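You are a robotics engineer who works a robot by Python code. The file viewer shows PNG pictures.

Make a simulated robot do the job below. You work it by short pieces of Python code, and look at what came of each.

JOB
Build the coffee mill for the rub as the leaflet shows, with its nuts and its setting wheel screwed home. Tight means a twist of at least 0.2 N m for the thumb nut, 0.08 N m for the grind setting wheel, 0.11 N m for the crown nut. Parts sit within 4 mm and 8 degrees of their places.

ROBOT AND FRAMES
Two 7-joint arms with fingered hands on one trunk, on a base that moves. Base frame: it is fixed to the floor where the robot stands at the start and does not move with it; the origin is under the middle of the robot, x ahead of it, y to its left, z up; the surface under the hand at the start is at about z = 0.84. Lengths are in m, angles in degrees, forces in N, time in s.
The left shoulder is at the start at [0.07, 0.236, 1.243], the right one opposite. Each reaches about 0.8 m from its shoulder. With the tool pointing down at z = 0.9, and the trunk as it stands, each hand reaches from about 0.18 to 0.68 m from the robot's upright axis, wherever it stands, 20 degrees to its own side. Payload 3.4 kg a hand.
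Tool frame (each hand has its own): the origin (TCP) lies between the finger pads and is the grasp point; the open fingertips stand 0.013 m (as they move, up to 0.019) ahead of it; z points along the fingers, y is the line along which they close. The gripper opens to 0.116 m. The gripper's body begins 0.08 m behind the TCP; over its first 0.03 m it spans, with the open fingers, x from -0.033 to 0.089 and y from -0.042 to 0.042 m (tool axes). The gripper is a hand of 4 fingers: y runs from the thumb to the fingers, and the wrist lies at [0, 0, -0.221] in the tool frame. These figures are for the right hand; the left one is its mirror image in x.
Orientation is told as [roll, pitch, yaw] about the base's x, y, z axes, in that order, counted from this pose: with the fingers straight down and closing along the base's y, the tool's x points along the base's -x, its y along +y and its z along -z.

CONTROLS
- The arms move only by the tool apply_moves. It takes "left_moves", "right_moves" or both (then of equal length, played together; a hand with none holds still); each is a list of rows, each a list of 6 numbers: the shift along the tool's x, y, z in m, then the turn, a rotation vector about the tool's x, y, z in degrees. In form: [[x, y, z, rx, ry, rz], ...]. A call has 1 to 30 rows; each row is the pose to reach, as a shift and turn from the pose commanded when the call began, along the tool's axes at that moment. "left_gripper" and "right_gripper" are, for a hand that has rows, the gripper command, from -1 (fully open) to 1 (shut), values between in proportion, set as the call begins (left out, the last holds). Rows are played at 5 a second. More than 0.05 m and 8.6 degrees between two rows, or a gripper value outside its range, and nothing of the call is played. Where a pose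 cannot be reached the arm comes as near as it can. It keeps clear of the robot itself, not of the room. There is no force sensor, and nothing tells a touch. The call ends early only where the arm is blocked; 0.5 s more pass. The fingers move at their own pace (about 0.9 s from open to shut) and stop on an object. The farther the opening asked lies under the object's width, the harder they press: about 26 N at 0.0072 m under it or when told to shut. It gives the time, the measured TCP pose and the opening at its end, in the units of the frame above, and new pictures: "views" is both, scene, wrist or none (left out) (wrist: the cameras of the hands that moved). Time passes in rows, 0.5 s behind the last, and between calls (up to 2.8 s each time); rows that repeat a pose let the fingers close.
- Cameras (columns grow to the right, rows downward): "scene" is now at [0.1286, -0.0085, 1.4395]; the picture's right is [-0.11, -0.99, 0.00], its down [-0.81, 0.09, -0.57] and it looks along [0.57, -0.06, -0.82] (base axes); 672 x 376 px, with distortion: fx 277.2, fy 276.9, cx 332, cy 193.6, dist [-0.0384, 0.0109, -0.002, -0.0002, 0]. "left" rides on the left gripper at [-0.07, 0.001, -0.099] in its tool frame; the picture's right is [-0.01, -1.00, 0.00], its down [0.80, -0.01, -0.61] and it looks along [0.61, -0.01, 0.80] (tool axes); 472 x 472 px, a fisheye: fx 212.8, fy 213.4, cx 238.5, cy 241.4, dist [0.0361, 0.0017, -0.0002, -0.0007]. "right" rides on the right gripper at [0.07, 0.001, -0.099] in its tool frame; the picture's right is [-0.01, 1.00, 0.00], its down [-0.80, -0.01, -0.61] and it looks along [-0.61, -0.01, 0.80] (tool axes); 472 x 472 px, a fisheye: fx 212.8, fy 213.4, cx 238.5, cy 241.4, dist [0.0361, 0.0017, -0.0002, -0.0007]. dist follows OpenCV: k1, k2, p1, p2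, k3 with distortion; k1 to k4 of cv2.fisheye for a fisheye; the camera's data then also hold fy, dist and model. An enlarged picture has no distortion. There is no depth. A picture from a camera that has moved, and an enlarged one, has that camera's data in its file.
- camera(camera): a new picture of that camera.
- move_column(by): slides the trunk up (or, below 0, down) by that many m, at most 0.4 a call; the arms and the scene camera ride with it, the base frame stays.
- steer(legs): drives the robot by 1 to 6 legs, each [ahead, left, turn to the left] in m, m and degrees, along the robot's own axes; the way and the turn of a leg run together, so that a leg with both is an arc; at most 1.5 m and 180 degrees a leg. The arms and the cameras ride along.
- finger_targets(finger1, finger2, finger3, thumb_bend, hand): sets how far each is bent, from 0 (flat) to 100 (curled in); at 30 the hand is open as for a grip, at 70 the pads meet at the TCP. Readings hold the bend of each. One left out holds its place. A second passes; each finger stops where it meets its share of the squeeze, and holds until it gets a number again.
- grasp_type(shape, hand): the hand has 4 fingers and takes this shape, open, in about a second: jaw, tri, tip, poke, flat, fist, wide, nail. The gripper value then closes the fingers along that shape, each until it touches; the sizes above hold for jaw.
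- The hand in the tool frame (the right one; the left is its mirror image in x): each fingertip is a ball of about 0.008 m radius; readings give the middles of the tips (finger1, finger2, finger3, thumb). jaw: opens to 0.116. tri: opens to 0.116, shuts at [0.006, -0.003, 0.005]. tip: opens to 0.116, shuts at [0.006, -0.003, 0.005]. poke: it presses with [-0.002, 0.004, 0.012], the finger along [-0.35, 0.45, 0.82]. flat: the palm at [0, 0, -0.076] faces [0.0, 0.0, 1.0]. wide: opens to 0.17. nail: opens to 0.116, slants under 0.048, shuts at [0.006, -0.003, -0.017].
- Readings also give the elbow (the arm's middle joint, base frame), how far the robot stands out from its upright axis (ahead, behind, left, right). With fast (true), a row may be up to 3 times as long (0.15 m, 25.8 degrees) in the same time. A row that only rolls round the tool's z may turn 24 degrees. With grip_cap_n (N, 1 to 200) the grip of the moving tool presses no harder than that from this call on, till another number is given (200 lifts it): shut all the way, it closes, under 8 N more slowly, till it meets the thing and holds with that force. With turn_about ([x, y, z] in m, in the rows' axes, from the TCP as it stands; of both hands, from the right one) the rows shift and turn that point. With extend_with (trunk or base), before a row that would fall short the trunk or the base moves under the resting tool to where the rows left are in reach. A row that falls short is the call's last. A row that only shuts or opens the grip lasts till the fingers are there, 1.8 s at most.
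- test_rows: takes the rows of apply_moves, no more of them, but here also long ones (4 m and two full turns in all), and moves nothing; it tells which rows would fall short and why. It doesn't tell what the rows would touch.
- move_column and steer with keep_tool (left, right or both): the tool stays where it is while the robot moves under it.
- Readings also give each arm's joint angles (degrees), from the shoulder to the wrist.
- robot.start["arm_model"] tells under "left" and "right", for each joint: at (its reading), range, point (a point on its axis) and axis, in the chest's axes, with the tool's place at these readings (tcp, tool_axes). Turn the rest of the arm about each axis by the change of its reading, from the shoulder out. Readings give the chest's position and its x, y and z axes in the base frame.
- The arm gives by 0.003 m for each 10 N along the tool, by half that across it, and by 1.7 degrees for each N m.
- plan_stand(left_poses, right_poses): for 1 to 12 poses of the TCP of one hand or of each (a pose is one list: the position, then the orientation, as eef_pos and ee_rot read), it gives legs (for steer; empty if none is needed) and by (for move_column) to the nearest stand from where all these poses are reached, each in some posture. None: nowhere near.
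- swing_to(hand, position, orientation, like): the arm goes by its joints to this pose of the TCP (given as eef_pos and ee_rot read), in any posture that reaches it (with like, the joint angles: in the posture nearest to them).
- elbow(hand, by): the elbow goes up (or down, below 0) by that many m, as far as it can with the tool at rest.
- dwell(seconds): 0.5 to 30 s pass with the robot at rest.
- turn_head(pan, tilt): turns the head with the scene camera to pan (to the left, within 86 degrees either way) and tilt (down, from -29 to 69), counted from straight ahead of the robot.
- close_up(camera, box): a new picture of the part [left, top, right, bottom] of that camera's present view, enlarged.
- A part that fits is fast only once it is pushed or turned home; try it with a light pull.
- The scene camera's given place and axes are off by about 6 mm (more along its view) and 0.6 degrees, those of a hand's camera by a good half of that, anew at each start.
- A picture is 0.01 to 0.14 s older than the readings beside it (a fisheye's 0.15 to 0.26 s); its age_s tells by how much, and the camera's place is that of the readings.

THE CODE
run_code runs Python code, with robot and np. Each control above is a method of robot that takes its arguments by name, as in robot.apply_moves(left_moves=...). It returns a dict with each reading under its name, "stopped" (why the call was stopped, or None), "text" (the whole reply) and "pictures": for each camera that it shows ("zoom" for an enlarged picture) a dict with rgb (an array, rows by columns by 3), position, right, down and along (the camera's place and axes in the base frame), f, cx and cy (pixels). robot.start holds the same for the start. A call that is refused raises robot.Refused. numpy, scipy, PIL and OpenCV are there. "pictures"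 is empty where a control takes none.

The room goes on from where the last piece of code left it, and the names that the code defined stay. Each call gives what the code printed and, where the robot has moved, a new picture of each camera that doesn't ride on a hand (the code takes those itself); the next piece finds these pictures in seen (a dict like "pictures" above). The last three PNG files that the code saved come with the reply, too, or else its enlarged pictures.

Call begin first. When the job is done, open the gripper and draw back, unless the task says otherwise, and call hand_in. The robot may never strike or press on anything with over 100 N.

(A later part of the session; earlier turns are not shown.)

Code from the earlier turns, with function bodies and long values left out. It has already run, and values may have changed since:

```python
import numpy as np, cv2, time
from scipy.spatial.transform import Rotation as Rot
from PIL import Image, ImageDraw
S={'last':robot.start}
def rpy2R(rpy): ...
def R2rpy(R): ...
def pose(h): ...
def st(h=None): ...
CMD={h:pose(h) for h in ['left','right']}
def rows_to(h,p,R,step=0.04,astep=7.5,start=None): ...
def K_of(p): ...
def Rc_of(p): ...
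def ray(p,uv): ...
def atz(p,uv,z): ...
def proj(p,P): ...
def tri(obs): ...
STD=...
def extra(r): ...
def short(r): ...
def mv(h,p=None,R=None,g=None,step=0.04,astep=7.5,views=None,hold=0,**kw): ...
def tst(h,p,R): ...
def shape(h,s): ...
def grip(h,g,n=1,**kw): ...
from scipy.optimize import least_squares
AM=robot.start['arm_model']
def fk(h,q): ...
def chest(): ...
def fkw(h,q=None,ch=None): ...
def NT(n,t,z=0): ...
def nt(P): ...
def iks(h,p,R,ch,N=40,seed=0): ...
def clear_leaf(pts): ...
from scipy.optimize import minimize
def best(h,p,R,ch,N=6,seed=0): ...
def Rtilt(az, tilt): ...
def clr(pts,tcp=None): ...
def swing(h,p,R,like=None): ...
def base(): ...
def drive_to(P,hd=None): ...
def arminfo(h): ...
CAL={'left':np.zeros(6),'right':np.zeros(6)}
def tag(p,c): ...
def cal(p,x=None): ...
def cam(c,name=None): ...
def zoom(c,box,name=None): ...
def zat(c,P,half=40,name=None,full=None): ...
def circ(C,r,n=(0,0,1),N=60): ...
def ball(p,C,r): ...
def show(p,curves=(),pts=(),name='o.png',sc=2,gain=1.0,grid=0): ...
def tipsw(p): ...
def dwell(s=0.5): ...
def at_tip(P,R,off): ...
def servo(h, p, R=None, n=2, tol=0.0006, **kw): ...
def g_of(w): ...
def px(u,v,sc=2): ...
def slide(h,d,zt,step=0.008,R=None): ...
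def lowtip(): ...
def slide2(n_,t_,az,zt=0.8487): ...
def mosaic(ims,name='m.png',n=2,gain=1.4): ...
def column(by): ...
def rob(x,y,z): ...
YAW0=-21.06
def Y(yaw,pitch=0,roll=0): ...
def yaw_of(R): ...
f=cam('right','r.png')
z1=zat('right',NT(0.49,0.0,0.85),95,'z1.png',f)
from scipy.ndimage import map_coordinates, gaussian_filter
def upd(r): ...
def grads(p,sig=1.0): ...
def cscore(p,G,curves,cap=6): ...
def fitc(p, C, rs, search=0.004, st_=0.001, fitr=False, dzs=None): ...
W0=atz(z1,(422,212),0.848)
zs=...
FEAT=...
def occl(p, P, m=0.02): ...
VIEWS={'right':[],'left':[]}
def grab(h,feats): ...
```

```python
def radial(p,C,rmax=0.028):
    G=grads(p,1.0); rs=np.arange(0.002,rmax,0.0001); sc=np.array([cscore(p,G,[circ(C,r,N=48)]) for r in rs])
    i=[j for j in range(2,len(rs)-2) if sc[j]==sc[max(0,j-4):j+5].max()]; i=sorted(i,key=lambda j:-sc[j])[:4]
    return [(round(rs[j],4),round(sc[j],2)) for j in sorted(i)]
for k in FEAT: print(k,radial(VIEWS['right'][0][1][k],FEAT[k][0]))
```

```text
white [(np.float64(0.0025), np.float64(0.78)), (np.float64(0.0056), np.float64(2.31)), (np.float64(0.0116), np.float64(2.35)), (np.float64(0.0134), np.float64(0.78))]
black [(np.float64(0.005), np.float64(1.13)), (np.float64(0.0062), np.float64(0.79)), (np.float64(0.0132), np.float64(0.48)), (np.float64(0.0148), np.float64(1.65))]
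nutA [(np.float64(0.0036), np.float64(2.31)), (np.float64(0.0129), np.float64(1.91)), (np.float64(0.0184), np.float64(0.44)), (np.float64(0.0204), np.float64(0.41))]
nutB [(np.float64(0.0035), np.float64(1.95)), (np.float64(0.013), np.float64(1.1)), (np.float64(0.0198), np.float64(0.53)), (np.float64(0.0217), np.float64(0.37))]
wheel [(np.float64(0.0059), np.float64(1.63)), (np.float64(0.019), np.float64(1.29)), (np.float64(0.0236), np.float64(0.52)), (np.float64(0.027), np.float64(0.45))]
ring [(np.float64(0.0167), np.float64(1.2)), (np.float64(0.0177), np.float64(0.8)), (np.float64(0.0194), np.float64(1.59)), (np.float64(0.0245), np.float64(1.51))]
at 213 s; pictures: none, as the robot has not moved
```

```python
RAD={'white':[0.0056,0.0116],'black':[0.005,0.0148],'nutA':[0.0036,0.0129],'nutB':[0.0035,0.013],'wheel':[0.0059,0.019],'ring':[0.0194,0.0245]}
def observe(h,search,st_):
    obs=[]
    for i,(f,out) in enumerate(VIEWS[h]):
        for k,q in out.items():
            q=cal(q); C,r_,sc=fitc(q,FEAT[k][0],RAD[k],search,st_,True)
            obs.append((i,k,q,proj(q,C),sc,r_[1]/RAD[k][1]))
    return obs
def bundle(h,obs,fixpts=False):
    ks=sorted(set(o[1] for o in obs)); nv=len(VIEWS[h])
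    def f(x):
        res=[]
        for i,k,q,uv,sc,_ in obs:
            dv=x[6+3*len(ks)+6*i:][:6]
            qq=cal(q,x[:6]+dv); P=x[6+3*ks.index(k):][:3]
            res.append((proj(qq,P)-uv)/1.5)
        res.append((x[6+3*len(ks):].reshape(-1,6)/np.array([.0005]*3+[.002]*3)).ravel())
        res.append(x[:6]/np.array([.004]*3+[.007]*3))
        if fixpts: res+= [(x[6+3*j:][:3]-FEAT[k][0])/0.0004 for j,k in enumerate(ks)]
        return np.concatenate(res)
    x0=np.r_[CAL[h],np.concatenate([FEAT[k][0] for k in ks]),np.zeros(6*nv)]
    o=least_squares(f,x0,loss='soft_l1',x_scale=0.001,diff_step=None)
    cov=np.linalg.inv(o.jac.T@o.jac); sd=np.sqrt(np.diag(cov))
    print('mount mm',o.x[:3]*1000,'deg',np.degrees(o.x[3:6]),'sd',sd[:3]*1000,np.degrees(sd[3:6]))
    e=np.linalg.norm(o.fun[:2*len(obs)].reshape(-1,2),axis=1)*1.5; print('px res',np.round(e,1))
    dv=o.x[6+3*len(ks):].reshape(-1,6); print('view noise',dv[:,:3].std(0)*1000,np.degrees(dv[:,3:].std(0)))
    return o.x[:6],{k:o.x[6+3*j:][:3] for j,k in enumerate(ks)}
t0=time.time()
obs=observe('right',0.006,0.0015); print(time.time()-t0,[(o[1],round(o[4],1)) for o in obs if o[4]<1.2])
x,P=bundle('right',[o for o in obs if o[4]>1.0]); CAL['right']=x
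for k in P: FEAT[k][0]=P[k]; print(k,nt(P[k]))
```

```text
20.758148908615112 [('black', np.float64(1.2)), ('black', np.float64(1.1)), ('black', np.float64(1.2))]
mount mm [ 0.9622  0.2538 -0.2153] deg [-0.05    0.3675  0.3527] sd [1.225  0.8696 4.0069] [0.1557 0.2148 0.4954]
px res [0.5 0.9 0.3 0.4 0.5 0.7 1.6 0.5 0.4 0.7 0.1 0.3 0.4 0.5 0.2 0.3 0.7 0.5 0.6 0.4 0.3 0.4 0.3 0.5 0.3 0.6 0.3 0.3 0.6 0.3 0.5 0.5 0.5 0.2 1.4 0.1 0.1 0.4 0.1]
view noise [0.3135 0.3287 0.3148] [0.0645 0.073  0.0103]
black [0.4831 0.0597 0.8512]
nutA [0.4917 0.1089 0.865 ]
nutB [ 0.5701 -0.0374  0.8649]
ring [ 0.503  -0.0292  0.8734]
wheel [ 0.5698 -0.1099  0.8564]
white [0.4485 0.1117 0.8521]
at 213 s; pictures: none, as the robot has not moved
```

```python
def fam(h,P,R,ch=None,N=25):
    ch=chest() if ch is None else ch
    lo,hi=np.array(AM[h]['range']).T
    sol=iks(h,P,R,ch,N); res=sorted([(round(float(np.min(np.minimum(q-lo,hi-q)[:6]))),np.round(q),nt(fkw(h,q,ch)[2][3])) for q in sol],key=lambda x:-x[0])
    return res
for P in [(0.50,0,0.87),(0.48,0.33,0.93),(0.48,0.33,1.05)]:
    print(P)
    for x in fam('right',NT(*P),Y(90))[:10:2]: print('   ',*x)
```

```text
(0.5, 0, 0.87)
    51 [  60.   45.  -95.   90. -113.   64.   50.] [ 0.3077 -0.1897  1.2329]
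    45 [  49.   45.  -81.   90. -119.   70.   47.] [ 0.2897 -0.1886  1.2062]
    42 [  45.   44.  -75.   90. -122.   73.   46.] [ 0.2828 -0.1866  1.196 ]
    33 [  29.   38.  -52.   90.   46.  -82. -142.] [ 0.2515 -0.1664  1.1508]
    8 [  9. -15.  11.  90. -17. -96. 169.] [0.1997 0.0522 1.0858]
(0.48, 0.33, 0.93)
    13 [  58.  -10.  -86.   60. -122.   83.   70.] [0.3545 0.0574 1.2052]
    13 [  65.  -10.  -96.   60. -111.   77.   73.] [0.3676 0.0577 1.2299]
    12 [  50.  -11.  -75.   60.   45.  -88. -114.] [0.3361 0.0629 1.1812]
    11 [  49.  -12.  -72.   60.   43.  -89. -116.] [0.3316 0.0649 1.1765]
    9 [  79.  -14. -117.   60.   93.  -64. -105.] [0.3811 0.0733 1.2828]
(0.48, 0.33, 1.05)
    17 [ 81.  -6. -93.  73. -98.  85.  79.] [0.3937 0.039  1.3002]
    16 [ 86.  -7. -99.  73. -91.  81.  79.] [0.3958 0.0413 1.3215]
    11 [ 103.  -12. -118.   73.  113.  -65. -104.] [0.3873 0.0637 1.3872]
    5 [  50.  -14.  -58.   73.   37. -110. -115.] [0.3384 0.0728 1.1893]
at 213 s; pictures: none, as the robot has not moved
```

```python
mv('right',NT(0.45,-0.10,1.08),Y(180)); mv('right',None,Y(90))
swing('right',NT(0.42,-0.10,1.10),Y(90),like=[80,70,-95,110,-90,75,50]); st('right')
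drive_to(NT(0.05,0.30),-21); column(-0.04)
mv('right',NT(0.48,0.0,1.03),Y(90)); st('right'); print(nt(S['last']['right_elbow']))
```

```text
right [0.356, -0.2446, 1.0999] [-0.1, 0.1, 69.0] w 0.1162 jaw bend [30.0, 30.0, 29.0, 29.0] J [51.4, 83.9, -55.7, 128.6, -95.7, 89.0, 42.7]
t 222.0 stopped None chest [0.1398, 0.1842, 1.3506] base [0.1411, 0.1858, -21.9]
base [0.1506, 0.2585, -21.3] [0.0476 0.2954 0.    ] None {}
right [0.4499, -0.17, 1.029] [0.0, 0.0, 69.2] w 0.1162 jaw bend [30.0, 30.0, 29.0, 28.0] J [51.5, 64.9, -56.3, 112.0, -105.0, 93.7, 41.5]
t 227.0 stopped None chest [0.1531, 0.2571, 1.3116] base [0.1505, 0.2583, -21.3]
[ 0.2349 -0.1773  1.2375]
at 227 s; pictures: scene
```

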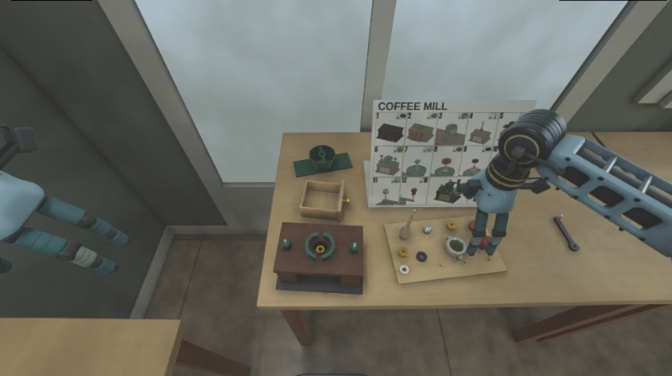

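```python
def Yt(yaw,pitch=0,roll=0): return Y(yaw,pitch,roll)
for P,R in [((0.46,-0.03,1.02),Y(90,-35)),((0.50,0.06,1.03),Y(90,25)),((0.50,0.0,1.03),Y(90,0,25)),((0.46,0.0,1.03),Y(90,-10,-25)),((0.47,0.02,1.02),Y(0,-35)),((0.45,-0.04,0.94),Y(60,-20))]:
    try:
        mv('right',NT(*P),R); grab('right',FEAT)
    except RuntimeError: pass
obs=observe('right',0.003,0.001); print([(o[1],round(o[4],1)) for o in obs if o[4]<1.1])
x,P=bundle('right',[o for o in obs if o[4]>1.0]); CAL['right']=x
for k in P: FEAT[k][0]=P[k]; print(k,nt(P[k]),np.median([o[5] for o in obs if o[1]==k])*np.array(RAD[k]))
```

```text
[ 0.46   -0.0301  1.0191] 90 ['white', 'black', 'nutA', 'nutB', 'ring'] [35.4, 82.0, -49.8, 99.4, -63.0, 70.4, 5.0]
[0.5014 0.061  1.0301] 90 ['white', 'black', 'nutA', 'nutB', 'wheel', 'ring'] [69.3, 40.8, -79.3, 104.1, -118.6, 112.4, 59.2]
[0.5008 0.0026 1.0297] 90 ['white', 'black', 'nutA', 'nutB', 'wheel', 'ring'] [72.1, 47.9, -77.2, 79.2, -88.9, 108.2, 31.7]
[0.4605 0.0027 1.0289] 90 ['white', 'black', 'nutA', 'nutB', 'wheel', 'ring'] [56.3, 92.5, -75.2, 134.9, -116.3, 51.6, 52.6]
[0.4714 0.0217 1.0202] 0 ['white', 'black', 'nutA', 'nutB', 'wheel', 'ring'] [50.8, 84.8, -76.2, 140.1, -145.8, 60.8, 160.0]
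[ 0.4525 -0.0391  0.9388] 60 ['white', 'black', 'nutA', 'wheel', 'ring'] [47.6, 85.2, -75.8, 111.4, -90.5, 48.2, 51.1]
[('black', np.float64(1.0))]
mount mm [0.2597 0.1551 2.2264] deg [-0.0066  0.2811  0.2393] sd [0.7618 0.6228 1.2731] [0.1176 0.1328 0.2357]
px res [0.4 1.3 0.5 0.5 0.5 0.7 1.2 0.7 0.7 0.6 0.3 0.5 0.1 0.1 0.1 0.5 0.7 0.2 0.7 0.3 0.5 0.3 0.5 0.6 0.4 0.7 0.9 0.5 0.9 0.2 0.6 0.7 0.5 0.3 1.5 0.1 0.1 0.5 0.1
 0.3 0.8 0.4 0.4 1.  0.9 1.7 0.5 0.5 0.3 0.7 0.3 0.9 0.3 0.7 0.2 0.1 0.3 0.6 0.4 0.5 0.4 0.5 0.7 1.7 1.1 0.5 1.1 0.5 0.2 4.5 0.9 0.5 0.3]
view noise [0.3859 0.291  0.335 ] [0.0574 0.0709 0.0225]
black [0.4828 0.0589 0.8529] [0.005  0.0148]
nutA [0.4912 0.1073 0.8662] [0.0035 0.0126]
nutB [ 0.5688 -0.0367  0.8659] [0.0034 0.0126]
ring [ 0.5027 -0.0288  0.8742] [0.0193 0.0244]
wheel [ 0.5686 -0.1081  0.8578] [0.0058 0.0187]
white [0.4486 0.1099 0.8537] [0.0056 0.0115]
at 245 s; pictures: scene, 366_zoom.png, 367_zoom.png, 368_zoom.png
```

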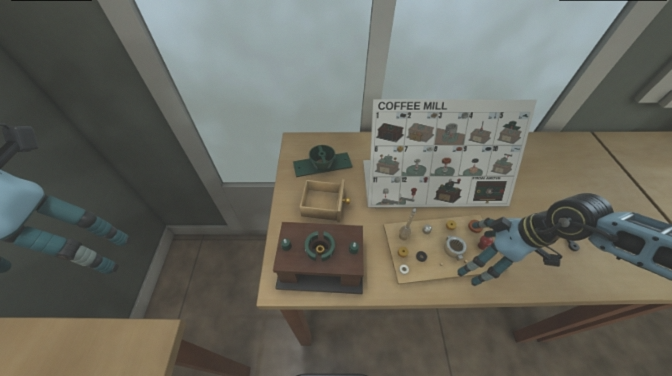

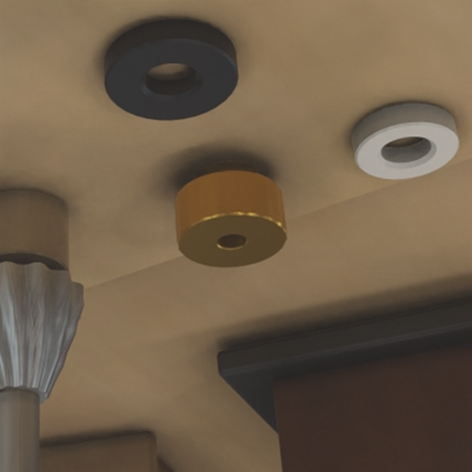

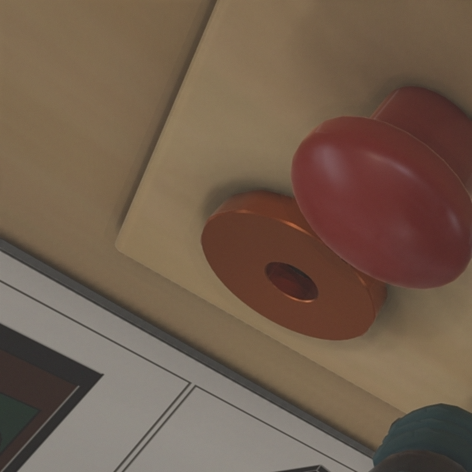

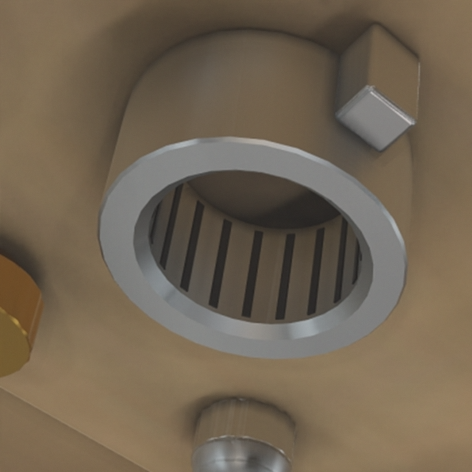

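```python
def rawR(p): return np.array([p['raw']['right'],p['raw']['down'],p['raw']['along']]).T
def nominal(fs):
    ps=np.array([f['tcp'][1].T@(f['raw']['position']-f['tcp'][0]) for f in fs])
    Rs=Rot.from_matrix([f['tcp'][1].T@rawR(f) for f in fs]); Rm=Rs.mean()
    print(ps.mean(0),ps.std(0),np.degrees((Rs*Rm.inv()).as_rotvec().std(0))); return ps.mean(0),Rm.as_matrix()
NOM={'right':nominal([v[0] for v in VIEWS['right']])}
print(NOM['right'][1].T)
LASTF={}
def tag(p,c,parent=None):
    p=dict(p); p['cam']=c
    p['raw']={k:np.array(p[k],float) for k in ['position','right','down','along']}
    if c in CAL:
        p['tips']=np.array(S['last'][c+'_fingertips']); P_,R_=pose(c); p['tcp']=(P_,R_)
        if c in NOM:
            par=p if parent is None else parent
            m,Rm=NOM[c]; Rpar=Rot.from_matrix(rawR(par)).as_matrix()
            R2=Rpar@Rm.T; Ra=Rot.from_matrix([R_,R2]).mean().as_matrix(); P2=par['raw']['position']-R2@m
            if np.linalg.norm(P2-P_)>0.004: print('warning: picture pose and reading differ',P2-P_)
            Pa=(P_+P2)/2; rel=Rpar.T@rawR(p); Rn=Ra@Rm@rel
            p['tcp']=(Pa,Ra); p['raw']={'position':Pa+Ra@m,'right':Rn[:,0],'down':Rn[:,1],'along':Rn[:,2]}
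    return cal(p)
def cam(c,name=None):
    r=robot.camera(camera=c); q=r['pictures'][c]
    LASTF[c]={'raw':{k:np.array(q[k],float) for k in ['position','right','down','along']}}
    p=tag(q,c)
    if name: Image.fromarray(p['rgb']).save(name)
    return p
def zoom(c,box,name=None,fresh=True):
    if fresh: cam(c)
    r=robot.close_up(camera=c,box=[int(round(b)) for b in box]); p=tag(r['pictures']['zoom'],c,LASTF[c])
    if name: Image.fromarray(p['rgb']).save(name)
    return p
def zat(c,P,half=40,name=None,full=None):
    full=cam(c) if full is None else full
    u,v=proj(full,P); H_,W_=full['rgb'].shape[:2]
    hw=half*(W_/H_)
    u=min(max(u,hw),W_-hw); v=min(max(v,half),H_-half)
    return zoom(c,[u-hw,v-half,u+hw,v+half],name,fresh=False)
mv('right',NT(0.45,-0.10,1.02),Y(90)); mv('right',NT(0.47,-0.22,0.98),Y(90),g=0.5); dwell(1)
tp=np.mean([np.array(dwell(0.5)['right_fingertips']) for k in range(2)],0); print(tp)
z=zoom('right',[170,165,310,305]); show(z,[ball(z,c,0.008) for c in tipsw(z)],name='o.png',gain=1.5)
```

```text
[ 0.0699  0.0008 -0.0985] [0.0008 0.0009 0.0008] [0.0467 0.0803 0.0908]
[[-0.0091  1.      0.0008]
 [-0.7945 -0.0067 -0.6072]
 [-0.6072 -0.0061  0.7946]]
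[[ 0.0188  0.0221  0.0051]
 [-0.0198  0.0229  0.0046]
 [-0.0189 -0.0226  0.0046]
 [ 0.0192 -0.0233  0.0052]]
at 250 s; pictures: scene, o.png
```

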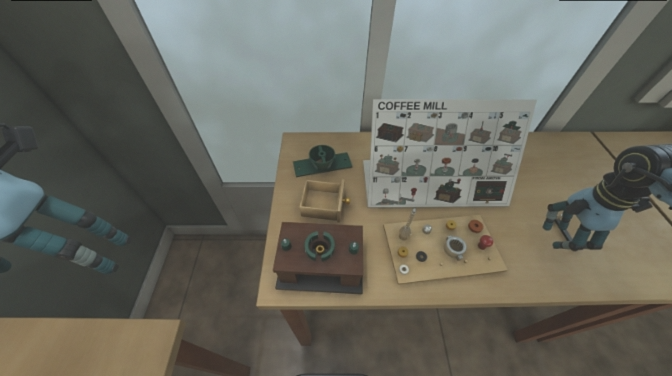

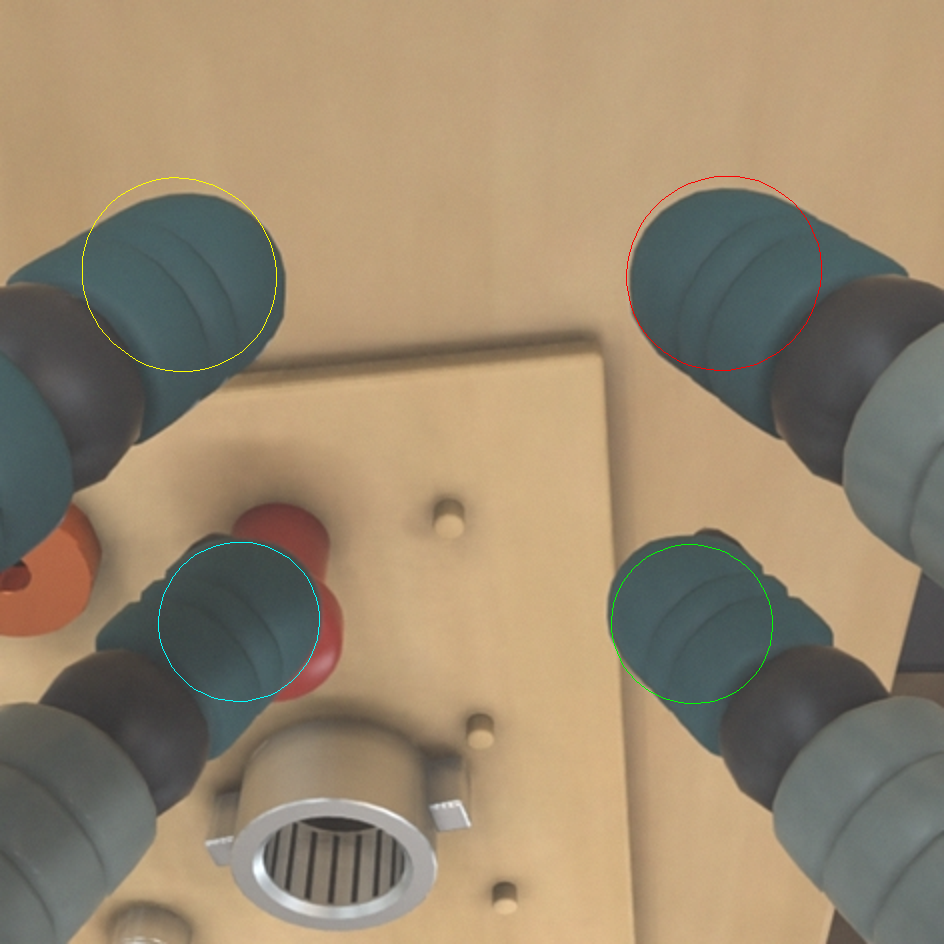

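```python
mv('right',NT(0.42,-0.25,1.05),Y(90))
CMD['left']=pose('left')
def occl(p,P,m=0.02):
    P_,R_=p['tcp']; o=R_.T@(p['position']-P_); q=R_.T@(np.array(P)-P_); L=o+(q-o)*np.linspace(0.05,1,60)[:,None]
    d=1
    for tp in p['tips']:
        F=tp+(np.array([tp[0],np.sign(tp[1])*0.045,-0.08])-tp)*np.linspace(0,1,12)[:,None]
        d=min(d,np.min(np.linalg.norm(L[:,None]-F[None],axis=2)))
    u,v=proj(p,P)
    return d<m or v>335 or np.hypot(u-238,v-241)>215
mv('left',NT(0.46,0.36,1.06),Y(90)); dwell(); st('left'); print(nt(S['last']['left_elbow']))
f=cam('left','l.png')
zM=zat('left',NT(0.48,0.33,0.91),110,'z1.png',f)
```

```text
left [0.5628, 0.1722, 1.0594] [-0.1, 0.2, 69.1] w 0.116 jaw bend [30.0, 30.0, 30.0, 30.0] J [112.5, 26.6, -119.2, 109.8, -76.2, 66.2, 75.4]
t 255.2 stopped None chest [0.1524, 0.2556, 1.3101] base [0.1505, 0.2583, -21.3]
[0.3586 0.6315 1.3972]
at 255 s; pictures: scene, l.png, z1.png
```

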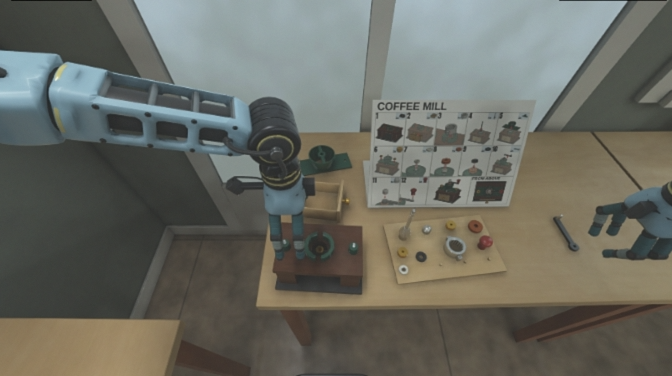

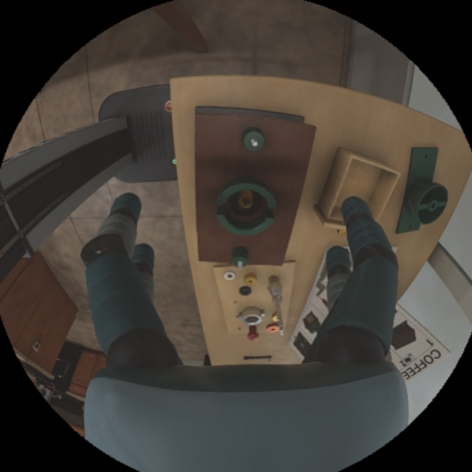

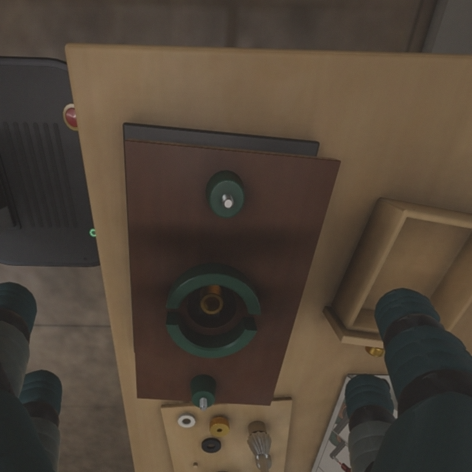

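```python
for P,R in [((0.44,0.20,1.04),Y(90)),((0.44,0.17,1.03),Y(135)),((0.45,0.17,1.03),Y(180)),((0.44,0.17,1.03),Y(45)),((0.43,0.17,1.03),Y(0)),((0.44,0.17,1.03),Y(-60)),((0.44,0.17,1.03),Y(-100,-15)),((0.44,0.17,1.03),Y(0,0,-25)),((0.44,0.17,1.02),Y(90,30)),((0.46,0.17,1.02),Y(90,10,-25))]:
    try:
        mv('left',NT(*P),R); grab('left',FEAT)
    except RuntimeError: pass
NOM['left']=nominal([v[0] for v in VIEWS['left']])
obsL=observe('left',0.006,0.0015); print([(o[1],round(o[4],1)) for o in obsL if o[4]<1.1])
x,P=bundle('left',[o for o in obsL if o[4]>1.0],True); CAL['left']=x
for k in P: print(k,(P[k]-FEAT[k][0])*1000)
```

```text
[0.4429 0.2038 1.0389] 90 ['white', 'black', 'nutA', 'nutB', 'wheel', 'ring'] [104.0, -3.4, -112.5, 86.8, -73.7, 67.9, 84.6]
[0.442  0.1714 1.0317] 135 ['white', 'black', 'nutA', 'nutB', 'wheel', 'ring'] [105.7, -11.8, -116.0, 78.8, -67.4, 65.6, 127.0]
[0.4527 0.1706 1.0304] 180 ['white', 'black', 'nutA'] [108.2, -14.1, -120.0, 76.0, -61.6, 63.1, 168.5]
[0.4431 0.1709 1.0302] 45 ['white', 'black', 'nutA'] [99.5, -9.3, -109.8, 78.6, -76.2, 71.2, 39.5]
[0.4315 0.1715 1.0311] 0 ['white', 'black', 'nutA', 'ring'] [97.6, -8.5, -107.3, 80.7, -79.2, 73.2, -3.2]
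[0.4423 0.1716 1.0298] -60 ['white', 'black', 'nutA'] [94.8, -8.1, -105.1, 78.4, -82.3, 75.6, -64.6]
[0.443  0.1709 1.0296] -100 ['white', 'black', 'nutA', 'nutB', 'ring'] [90.4, 4.5, -101.6, 89.2, -85.3, 63.8, -106.4]
[0.4428 0.1724 1.0311] 0 ['white', 'black', 'nutA', 'nutB', 'wheel', 'ring'] [90.5, 11.6, -104.6, 97.7, -89.9, 50.7, -4.4]
[0.4408 0.1726 1.0203] 90 ['white', 'black', 'nutA', 'nutB', 'wheel', 'ring'] [89.6, 14.5, -106.9, 99.9, -90.8, 43.3, 84.5]
[0.4625 0.1698 1.0211] 90 ['white', 'black', 'nutA', 'nutB', 'wheel', 'ring'] [101.6, -4.9, -114.8, 99.6, -112.5, 61.4, 117.1]
[-0.0702  0.0003 -0.0989] [0.0009 0.001  0.0009] [0.0429 0.0565 0.0814]
[('black', np.float64(1.0)), ('nutA', np.float64(1.1)), ('black', np.float64(1.0)), ('black', np.float64(1.0))]
mount mm [-1.2449  2.2917  1.1928] deg [ 0.0735  0.0186 -0.3331] sd [0.6003 0.7503 0.7502] [0.1465 0.1136 0.1096]
px res [0.2 0.7 0.1 0.3 0.5 0.6 1.  1.  0.5 0.7 0.5 0.3 1.1 0.3 0.5 0.9 0.9 0.5 0.2 0.2 0.3 0.7 0.8 0.7 0.6 0.3 0.4 0.5 0.2 0.3 0.7 0.1 0.5 0.3 0.5 0.6 0.6 0.3 0.2
 0.1 1.3 0.4 0.3 0.7 0.3]
view noise [0.2892 0.2335 0.1105] [0.0714 0.0731 0.037 ]
black [ 0.0458  1.2034 -0.7249]
nutA [-0.0037  1.0588 -0.0064]
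nutB [ 0.1669 -0.1134  0.1067]
ring [-0.2084  0.0368  0.0233]
wheel [ 0.0748 -0.1554  0.2395]
white [-0.2104  1.2392 -0.0507]
at 286 s; pictures: scene, 459_zoom.png, 460_zoom.png, 461_zoom.png
```

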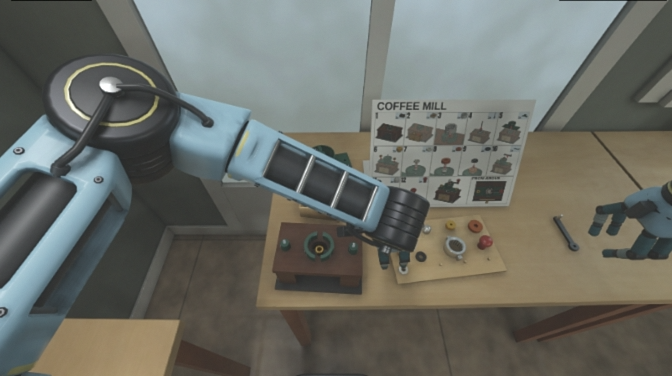

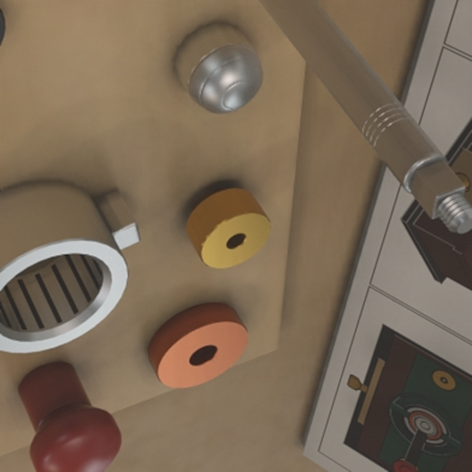

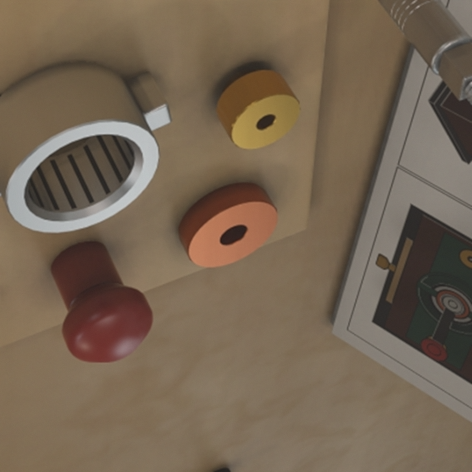

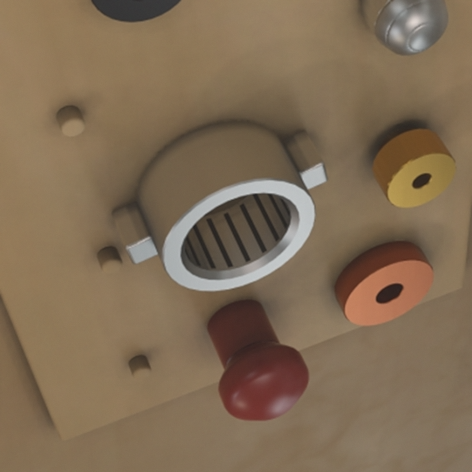

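```python
def joint(OB):
    ks=sorted(FEAT); idx={}; 
    for h,ob in OB.items():
        for o in ob: idx.setdefault((h,o[0]),len(idx))
    def f(x):
        res=[]
        for hi,(h,ob) in enumerate(OB.items()):
            for i,k,q,uv,sc,_ in ob:
                dv=x[12+3*len(ks)+6*idx[(h,i)]:][:6]
                res.append((proj(cal(q,x[6*hi:6*hi+6]+dv),x[12+3*ks.index(k):][:3])-uv)/0.8)
        res.append((x[12+3*len(ks):].reshape(-1,6)/np.array([.0006]*3+[.0012]*3)).ravel())
        res.append(x[:12]/np.array(([.003]*3+[.006]*3)*2))
        return np.concatenate(res)
    x0=np.r_[np.concatenate([CAL[h] for h in OB]),np.concatenate([FEAT[k][0] for k in ks]),np.zeros(6*len(idx))]
    o=least_squares(f,x0,loss='soft_l1',x_scale=0.001,max_nfev=25); sd=np.sqrt(np.diag(np.linalg.inv(o.jac.T@o.jac)))
    for hi,h in enumerate(OB):
        x=o.x[6*hi:6*hi+6]; CAL[h]=x.copy(); print(h,x[:3]*1000,np.degrees(x[3:]),'sd',sd[6*hi:6*hi+3]*1000,np.degrees(sd[6*hi+3:6*hi+6]))
    for j,k in enumerate(ks): FEAT[k][0]=o.x[12+3*j:][:3].copy(); print(k,nt(FEAT[k][0]))
joint({'right':[o for o in obs if o[4]>1.1],'left':[o for o in obsL if o[4]>1.1]})
mv('left',NT(0.45,0.25,1.05),Y(90)); mv('left',NT(0.50,0.30,1.02),Y(90)); dwell(0.7)
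f=cam('left'); M1=zat('left',NT(0.48,0.33,0.92),110,'z1.png',f); M1b=zat('left',NT(0.48,0.33,0.92),45,'z2.png',f)
mv('left',NT(0.36,0.33,0.97),Y(180,25)); dwell(0.7); st('left')
f=cam('left'); M2=zat('left',NT(0.45,0.33,0.89),110,'z3.png',f)
```

```text
right [0.9867 0.143  0.4545] [-0.0028  0.252   0.1249] sd [0.4565 0.4311 0.7618] [0.0671 0.0753 0.1002]
left [-1.7405  2.6154  1.0287] [ 0.0917  0.0559 -0.4248] sd [0.4774 0.5393 0.8129] [0.0944 0.0759 0.1054]
black [0.4826 0.0598 0.8511]
nutA [0.491  0.1085 0.8654]
nutB [ 0.5697 -0.0368  0.8652]
ring [ 0.5028 -0.0291  0.8735]
wheel [ 0.5696 -0.109   0.8571]
white [0.4479 0.1111 0.8528]
STOPPED/SHORT None {'left hand out of reach, approached as far as the arm can': 'row 13 (row 13: joint 5, 7 at its end (1 is at the shoulder); short by 0.006 m and 3.0 degrees)', "left joints allow a turn about the tool's z of": [360.0, 0.0]}
Traceback (most recent call last):
  File "code53", line 23, in <module>
    mv('left',NT(0.36,0.33,0.97),Y(180,25)); dwell(0.7); st('left')
    ~~^^^^^^^^^^^^^^^^^^^^^^^^^^^^^^^^^^^^^
  File "code11", line 21, in mv
    print('STOPPED/SHORT',r['stopped'],extra(r)); CMD[h]=pose(h); raise RuntimeError('move short')
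                                                                  ^^^^^^^^^^^^^^^^^^^^^^^^^^^^^^^^
RuntimeError: move short
at 292 s; pictures: scene, z1.png, z2.png
```

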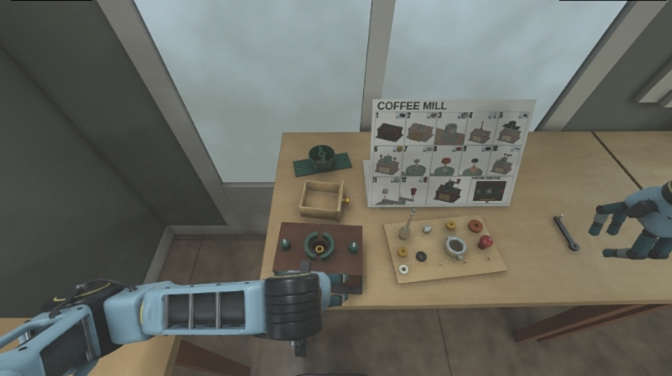

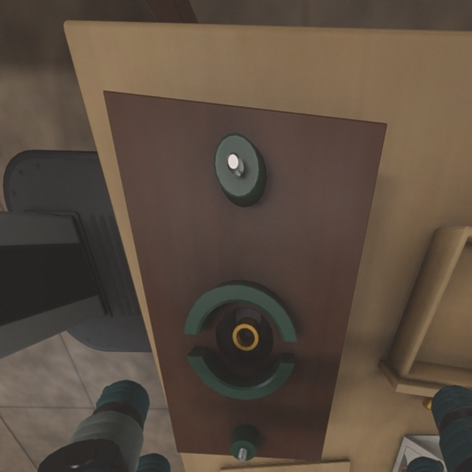

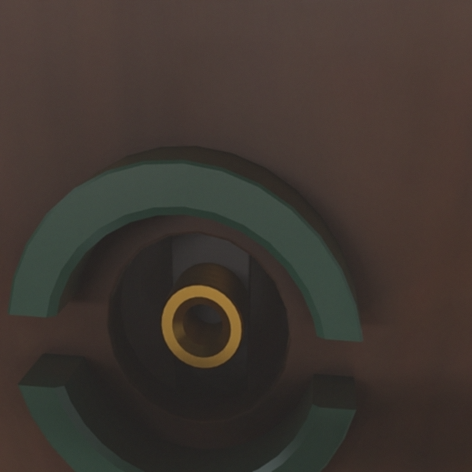

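```python
dwell(0.7); st('left'); print(nt(pose('left')[0]))
f=cam('left'); M2=zat('left',NT(0.45,0.33,0.90),110,None,f); show(M2,name='o1.png',gain=1.6)
mv('left',NT(0.42,0.33,1.04),Y(130)); mv('left',NT(0.62,0.28,1.02),Y(90)); dwell(0.7)
f=cam('left'); M3=zat('left',NT(0.48,0.33,0.92),90,None,f); show(M3,name='o2.png',gain=1.6)
D1=zat('left',NT(0.66,0.33,0.87),80,None,f); show(D1,name='o3.png',gain=1.3)
```

```text
left [0.4612, 0.1779, 0.9723] [-0.5, 24.1, 156.0] w 0.116 jaw bend [30.0, 30.0, 30.0, 30.0] J [35.0, 27.5, -79.3, 133.0, -163.6, 106.3, 172.4]
t 293.2 stopped None chest [0.1521, 0.2556, 1.3094] base [0.1505, 0.2583, -21.3]
[0.3665 0.3318 0.9723]
at 298 s; pictures: scene, o1.png, o2.png, o3.png
```

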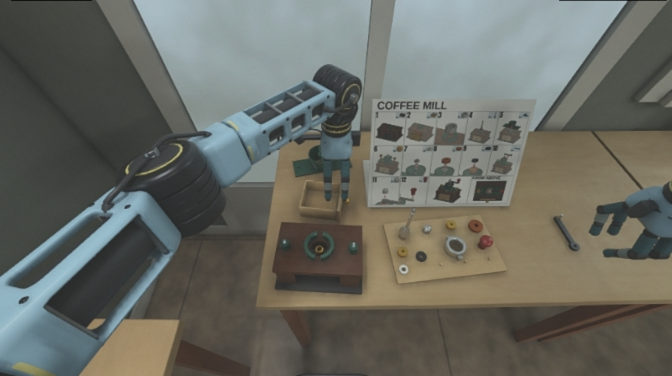

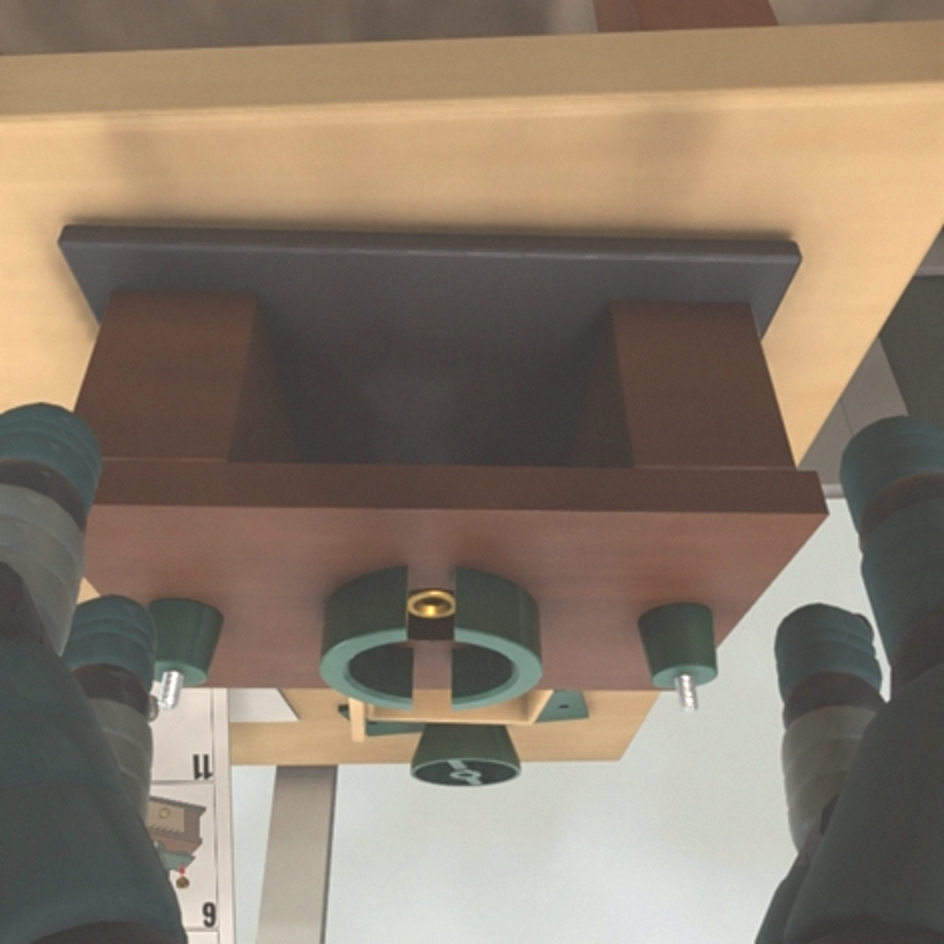

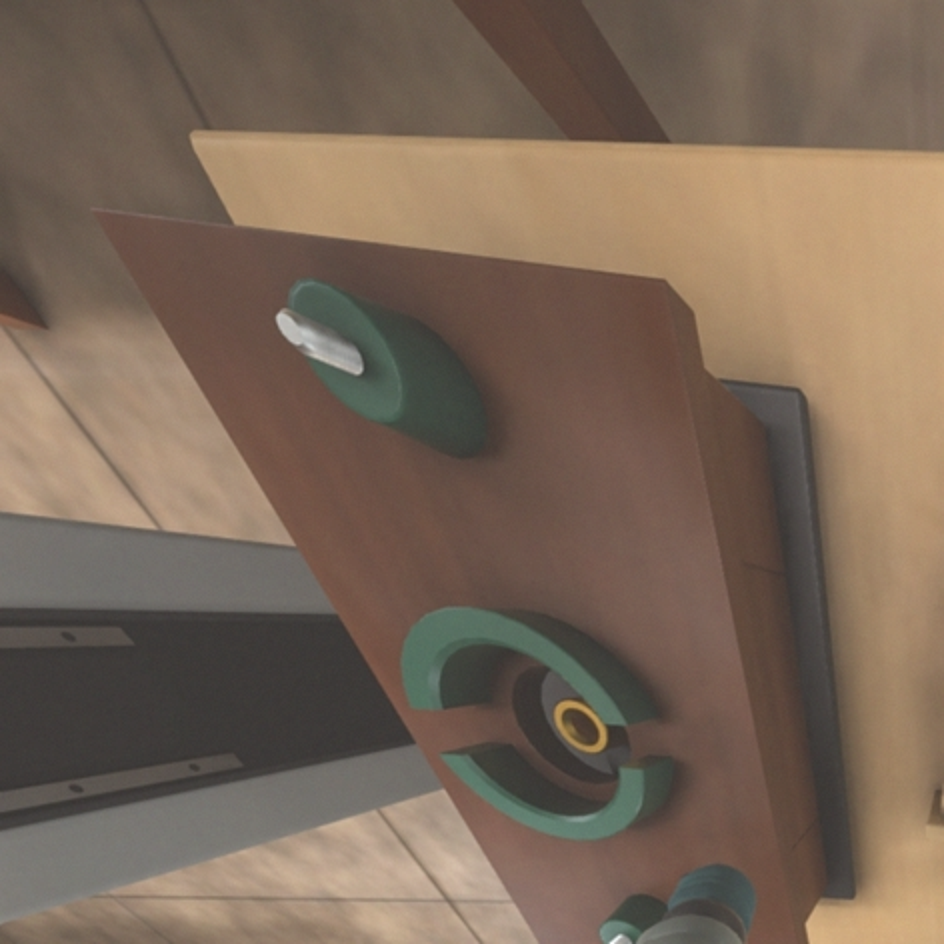

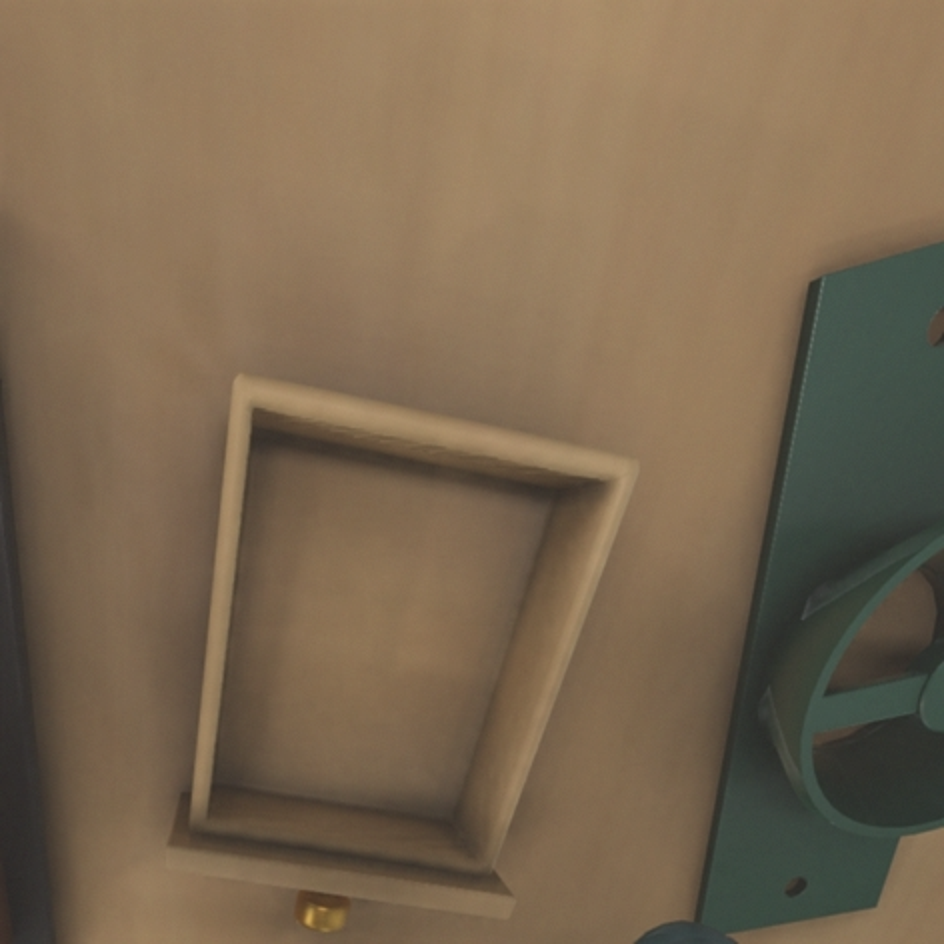

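```python
def T3(name,obs_): X,e=tri(obs_); print(name,nt(X),e); return X
SL=T3('studL',[(M1,(233,161)),(M2,px(688,707)),(M3,px(287,324))])
SR=T3('studR',[(M1,(242,458)),(M2,px(168,706))])
BU=T3('bush',[(M1b,(202,326)),(M2,px(431,602)),(M3,px(580,726))])
FL=T3('top FL',[(M1,(105,91)),(M2,px(828,513)),(M3,px(93,210))])
BL=T3('top BL',[(M1,(387,124)),(M3,px(665,279))])
zt=(FL[2]+BL[2])/2
FR=atz(M1,(177,452),zt); BR=atz(M1,(322,460),zt); print(nt(FR),nt(BR))
for a,b in [(SL,SR),(FL,FR),(BL,BR)]: d=nt(a)-nt(b); print(np.linalg.norm(d[:2]),np.degrees(np.arctan2(-d[0],d[1])))
d=nt(BL)-nt(FL); print(np.linalg.norm(d[:2]),np.degrees(np.arctan2(d[1],d[0])))
for zz in (0.848,0.850):
    print([nt(atz(M2,px(*uv),zz)) for uv in [(112,291),(257,297),(611,304),(750,305),(59,243),(802,258)]])
print([nt(atz(M2,px(*uv),0.840)) for uv in [(66,226),(795,241)]])
mv('left',NT(0.65,0.30,0.99),Y(160)); dwell(0.7); st('left')
f=cam('left'); D2=zat('left',NT(0.66,0.32,0.87),80,None,f); show(D2,name='o1.png',gain=1.3)
B1=zat('left',NT(0.83,0.33,0.87),50,None,f); show(B1,name='o2.png',gain=1.5)
```

```text
studL [0.4743 0.397  0.959 ] [0.38, 1.49, 1.45]
studR [0.4655 0.2407 0.9583] [0.74, 0.74]
bush [0.4693 0.3186 0.9237] [0.77, 1.01, 0.95]
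top FL [0.4165 0.4221 0.9283] [0.57, 0.89, 0.99]
top BL [0.5418 0.4147 0.9295] [0.39, 0.39]
[0.4042 0.2236 0.9289] [0.5309 0.2164 0.9289]
0.15654588992459717 -3.2390515638363
0.1988208219164087 -3.531427389858241
0.1986739820369857 -3.142588490412492
0.12555164694506354 -3.353085428542759
[array([0.4078, 0.2245, 0.848 ]), array([0.4116, 0.2674, 0.848 ]), array([0.418 , 0.3754, 0.848 ]), array([0.42  , 0.4184, 0.848 ]), array([0.3914, 0.2169, 0.848 ]), array([0.4037, 0.4281, 0.848 ])]
[array([0.4063, 0.2256, 0.85  ]), array([0.4099, 0.2681, 0.85  ]), array([0.4163, 0.375 , 0.85  ]), array([0.4182, 0.4174, 0.85  ]), array([0.39  , 0.2181, 0.85  ]), array([0.4022, 0.4271, 0.85  ])]
[array([0.3918, 0.2166, 0.84  ]), array([0.4041, 0.428 , 0.84  ])]
STOPPED/SHORT None {'left hand out of reach, approached as far as the arm can': 'row 8 (row 8: the arm is stretched; short by 0.004 m and 4.0 degrees)', "left joints allow a turn about the tool's z of": [250.0, -90.0]}
Traceback (most recent call last):
  File "code55", line 15, in <module>
    mv('left',NT(0.65,0.30,0.99),Y(160)); dwell(0.7); st('left')
    ~~^^^^^^^^^^^^^^^^^^^^^^^^^^^^^^^^^^
  File "code11", line 21, in mv
    print('STOPPED/SHORT',r['stopped'],extra(r)); CMD[h]=pose(h); raise RuntimeError('move short')
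                                                                  ^^^^^^^^^^^^^^^^^^^^^^^^^^^^^^^^
RuntimeError: move short
at 300 s; pictures: scene
```

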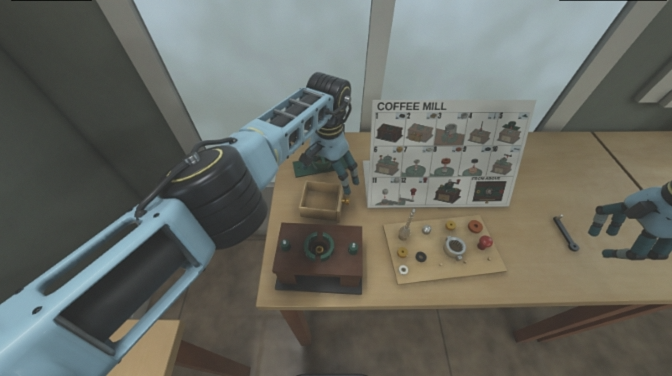

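```python
dwell(0.7); st('left')
f=cam('left'); D2=zat('left',NT(0.66,0.32,0.87),80,None,f); show(D2,name='o1.png',gain=1.3)
B1=zat('left',NT(0.83,0.33,0.87),50,None,f); show(B1,name='o2.png',gain=1.5)
```

```text
left [0.7057, 0.0415, 0.9967] [0.0, 0.0, 121.4] w 0.116 jaw bend [30.0, 30.0, 30.0, 30.0] J [78.0, -18.1, -72.3, 11.5, -113.2, 82.7, 81.9]
t 300.7 stopped None chest [0.1539, 0.2537, 1.3118] base [0.1505, 0.2583, -21.3]
at 301 s; pictures: scene, o1.png, o2.png
```

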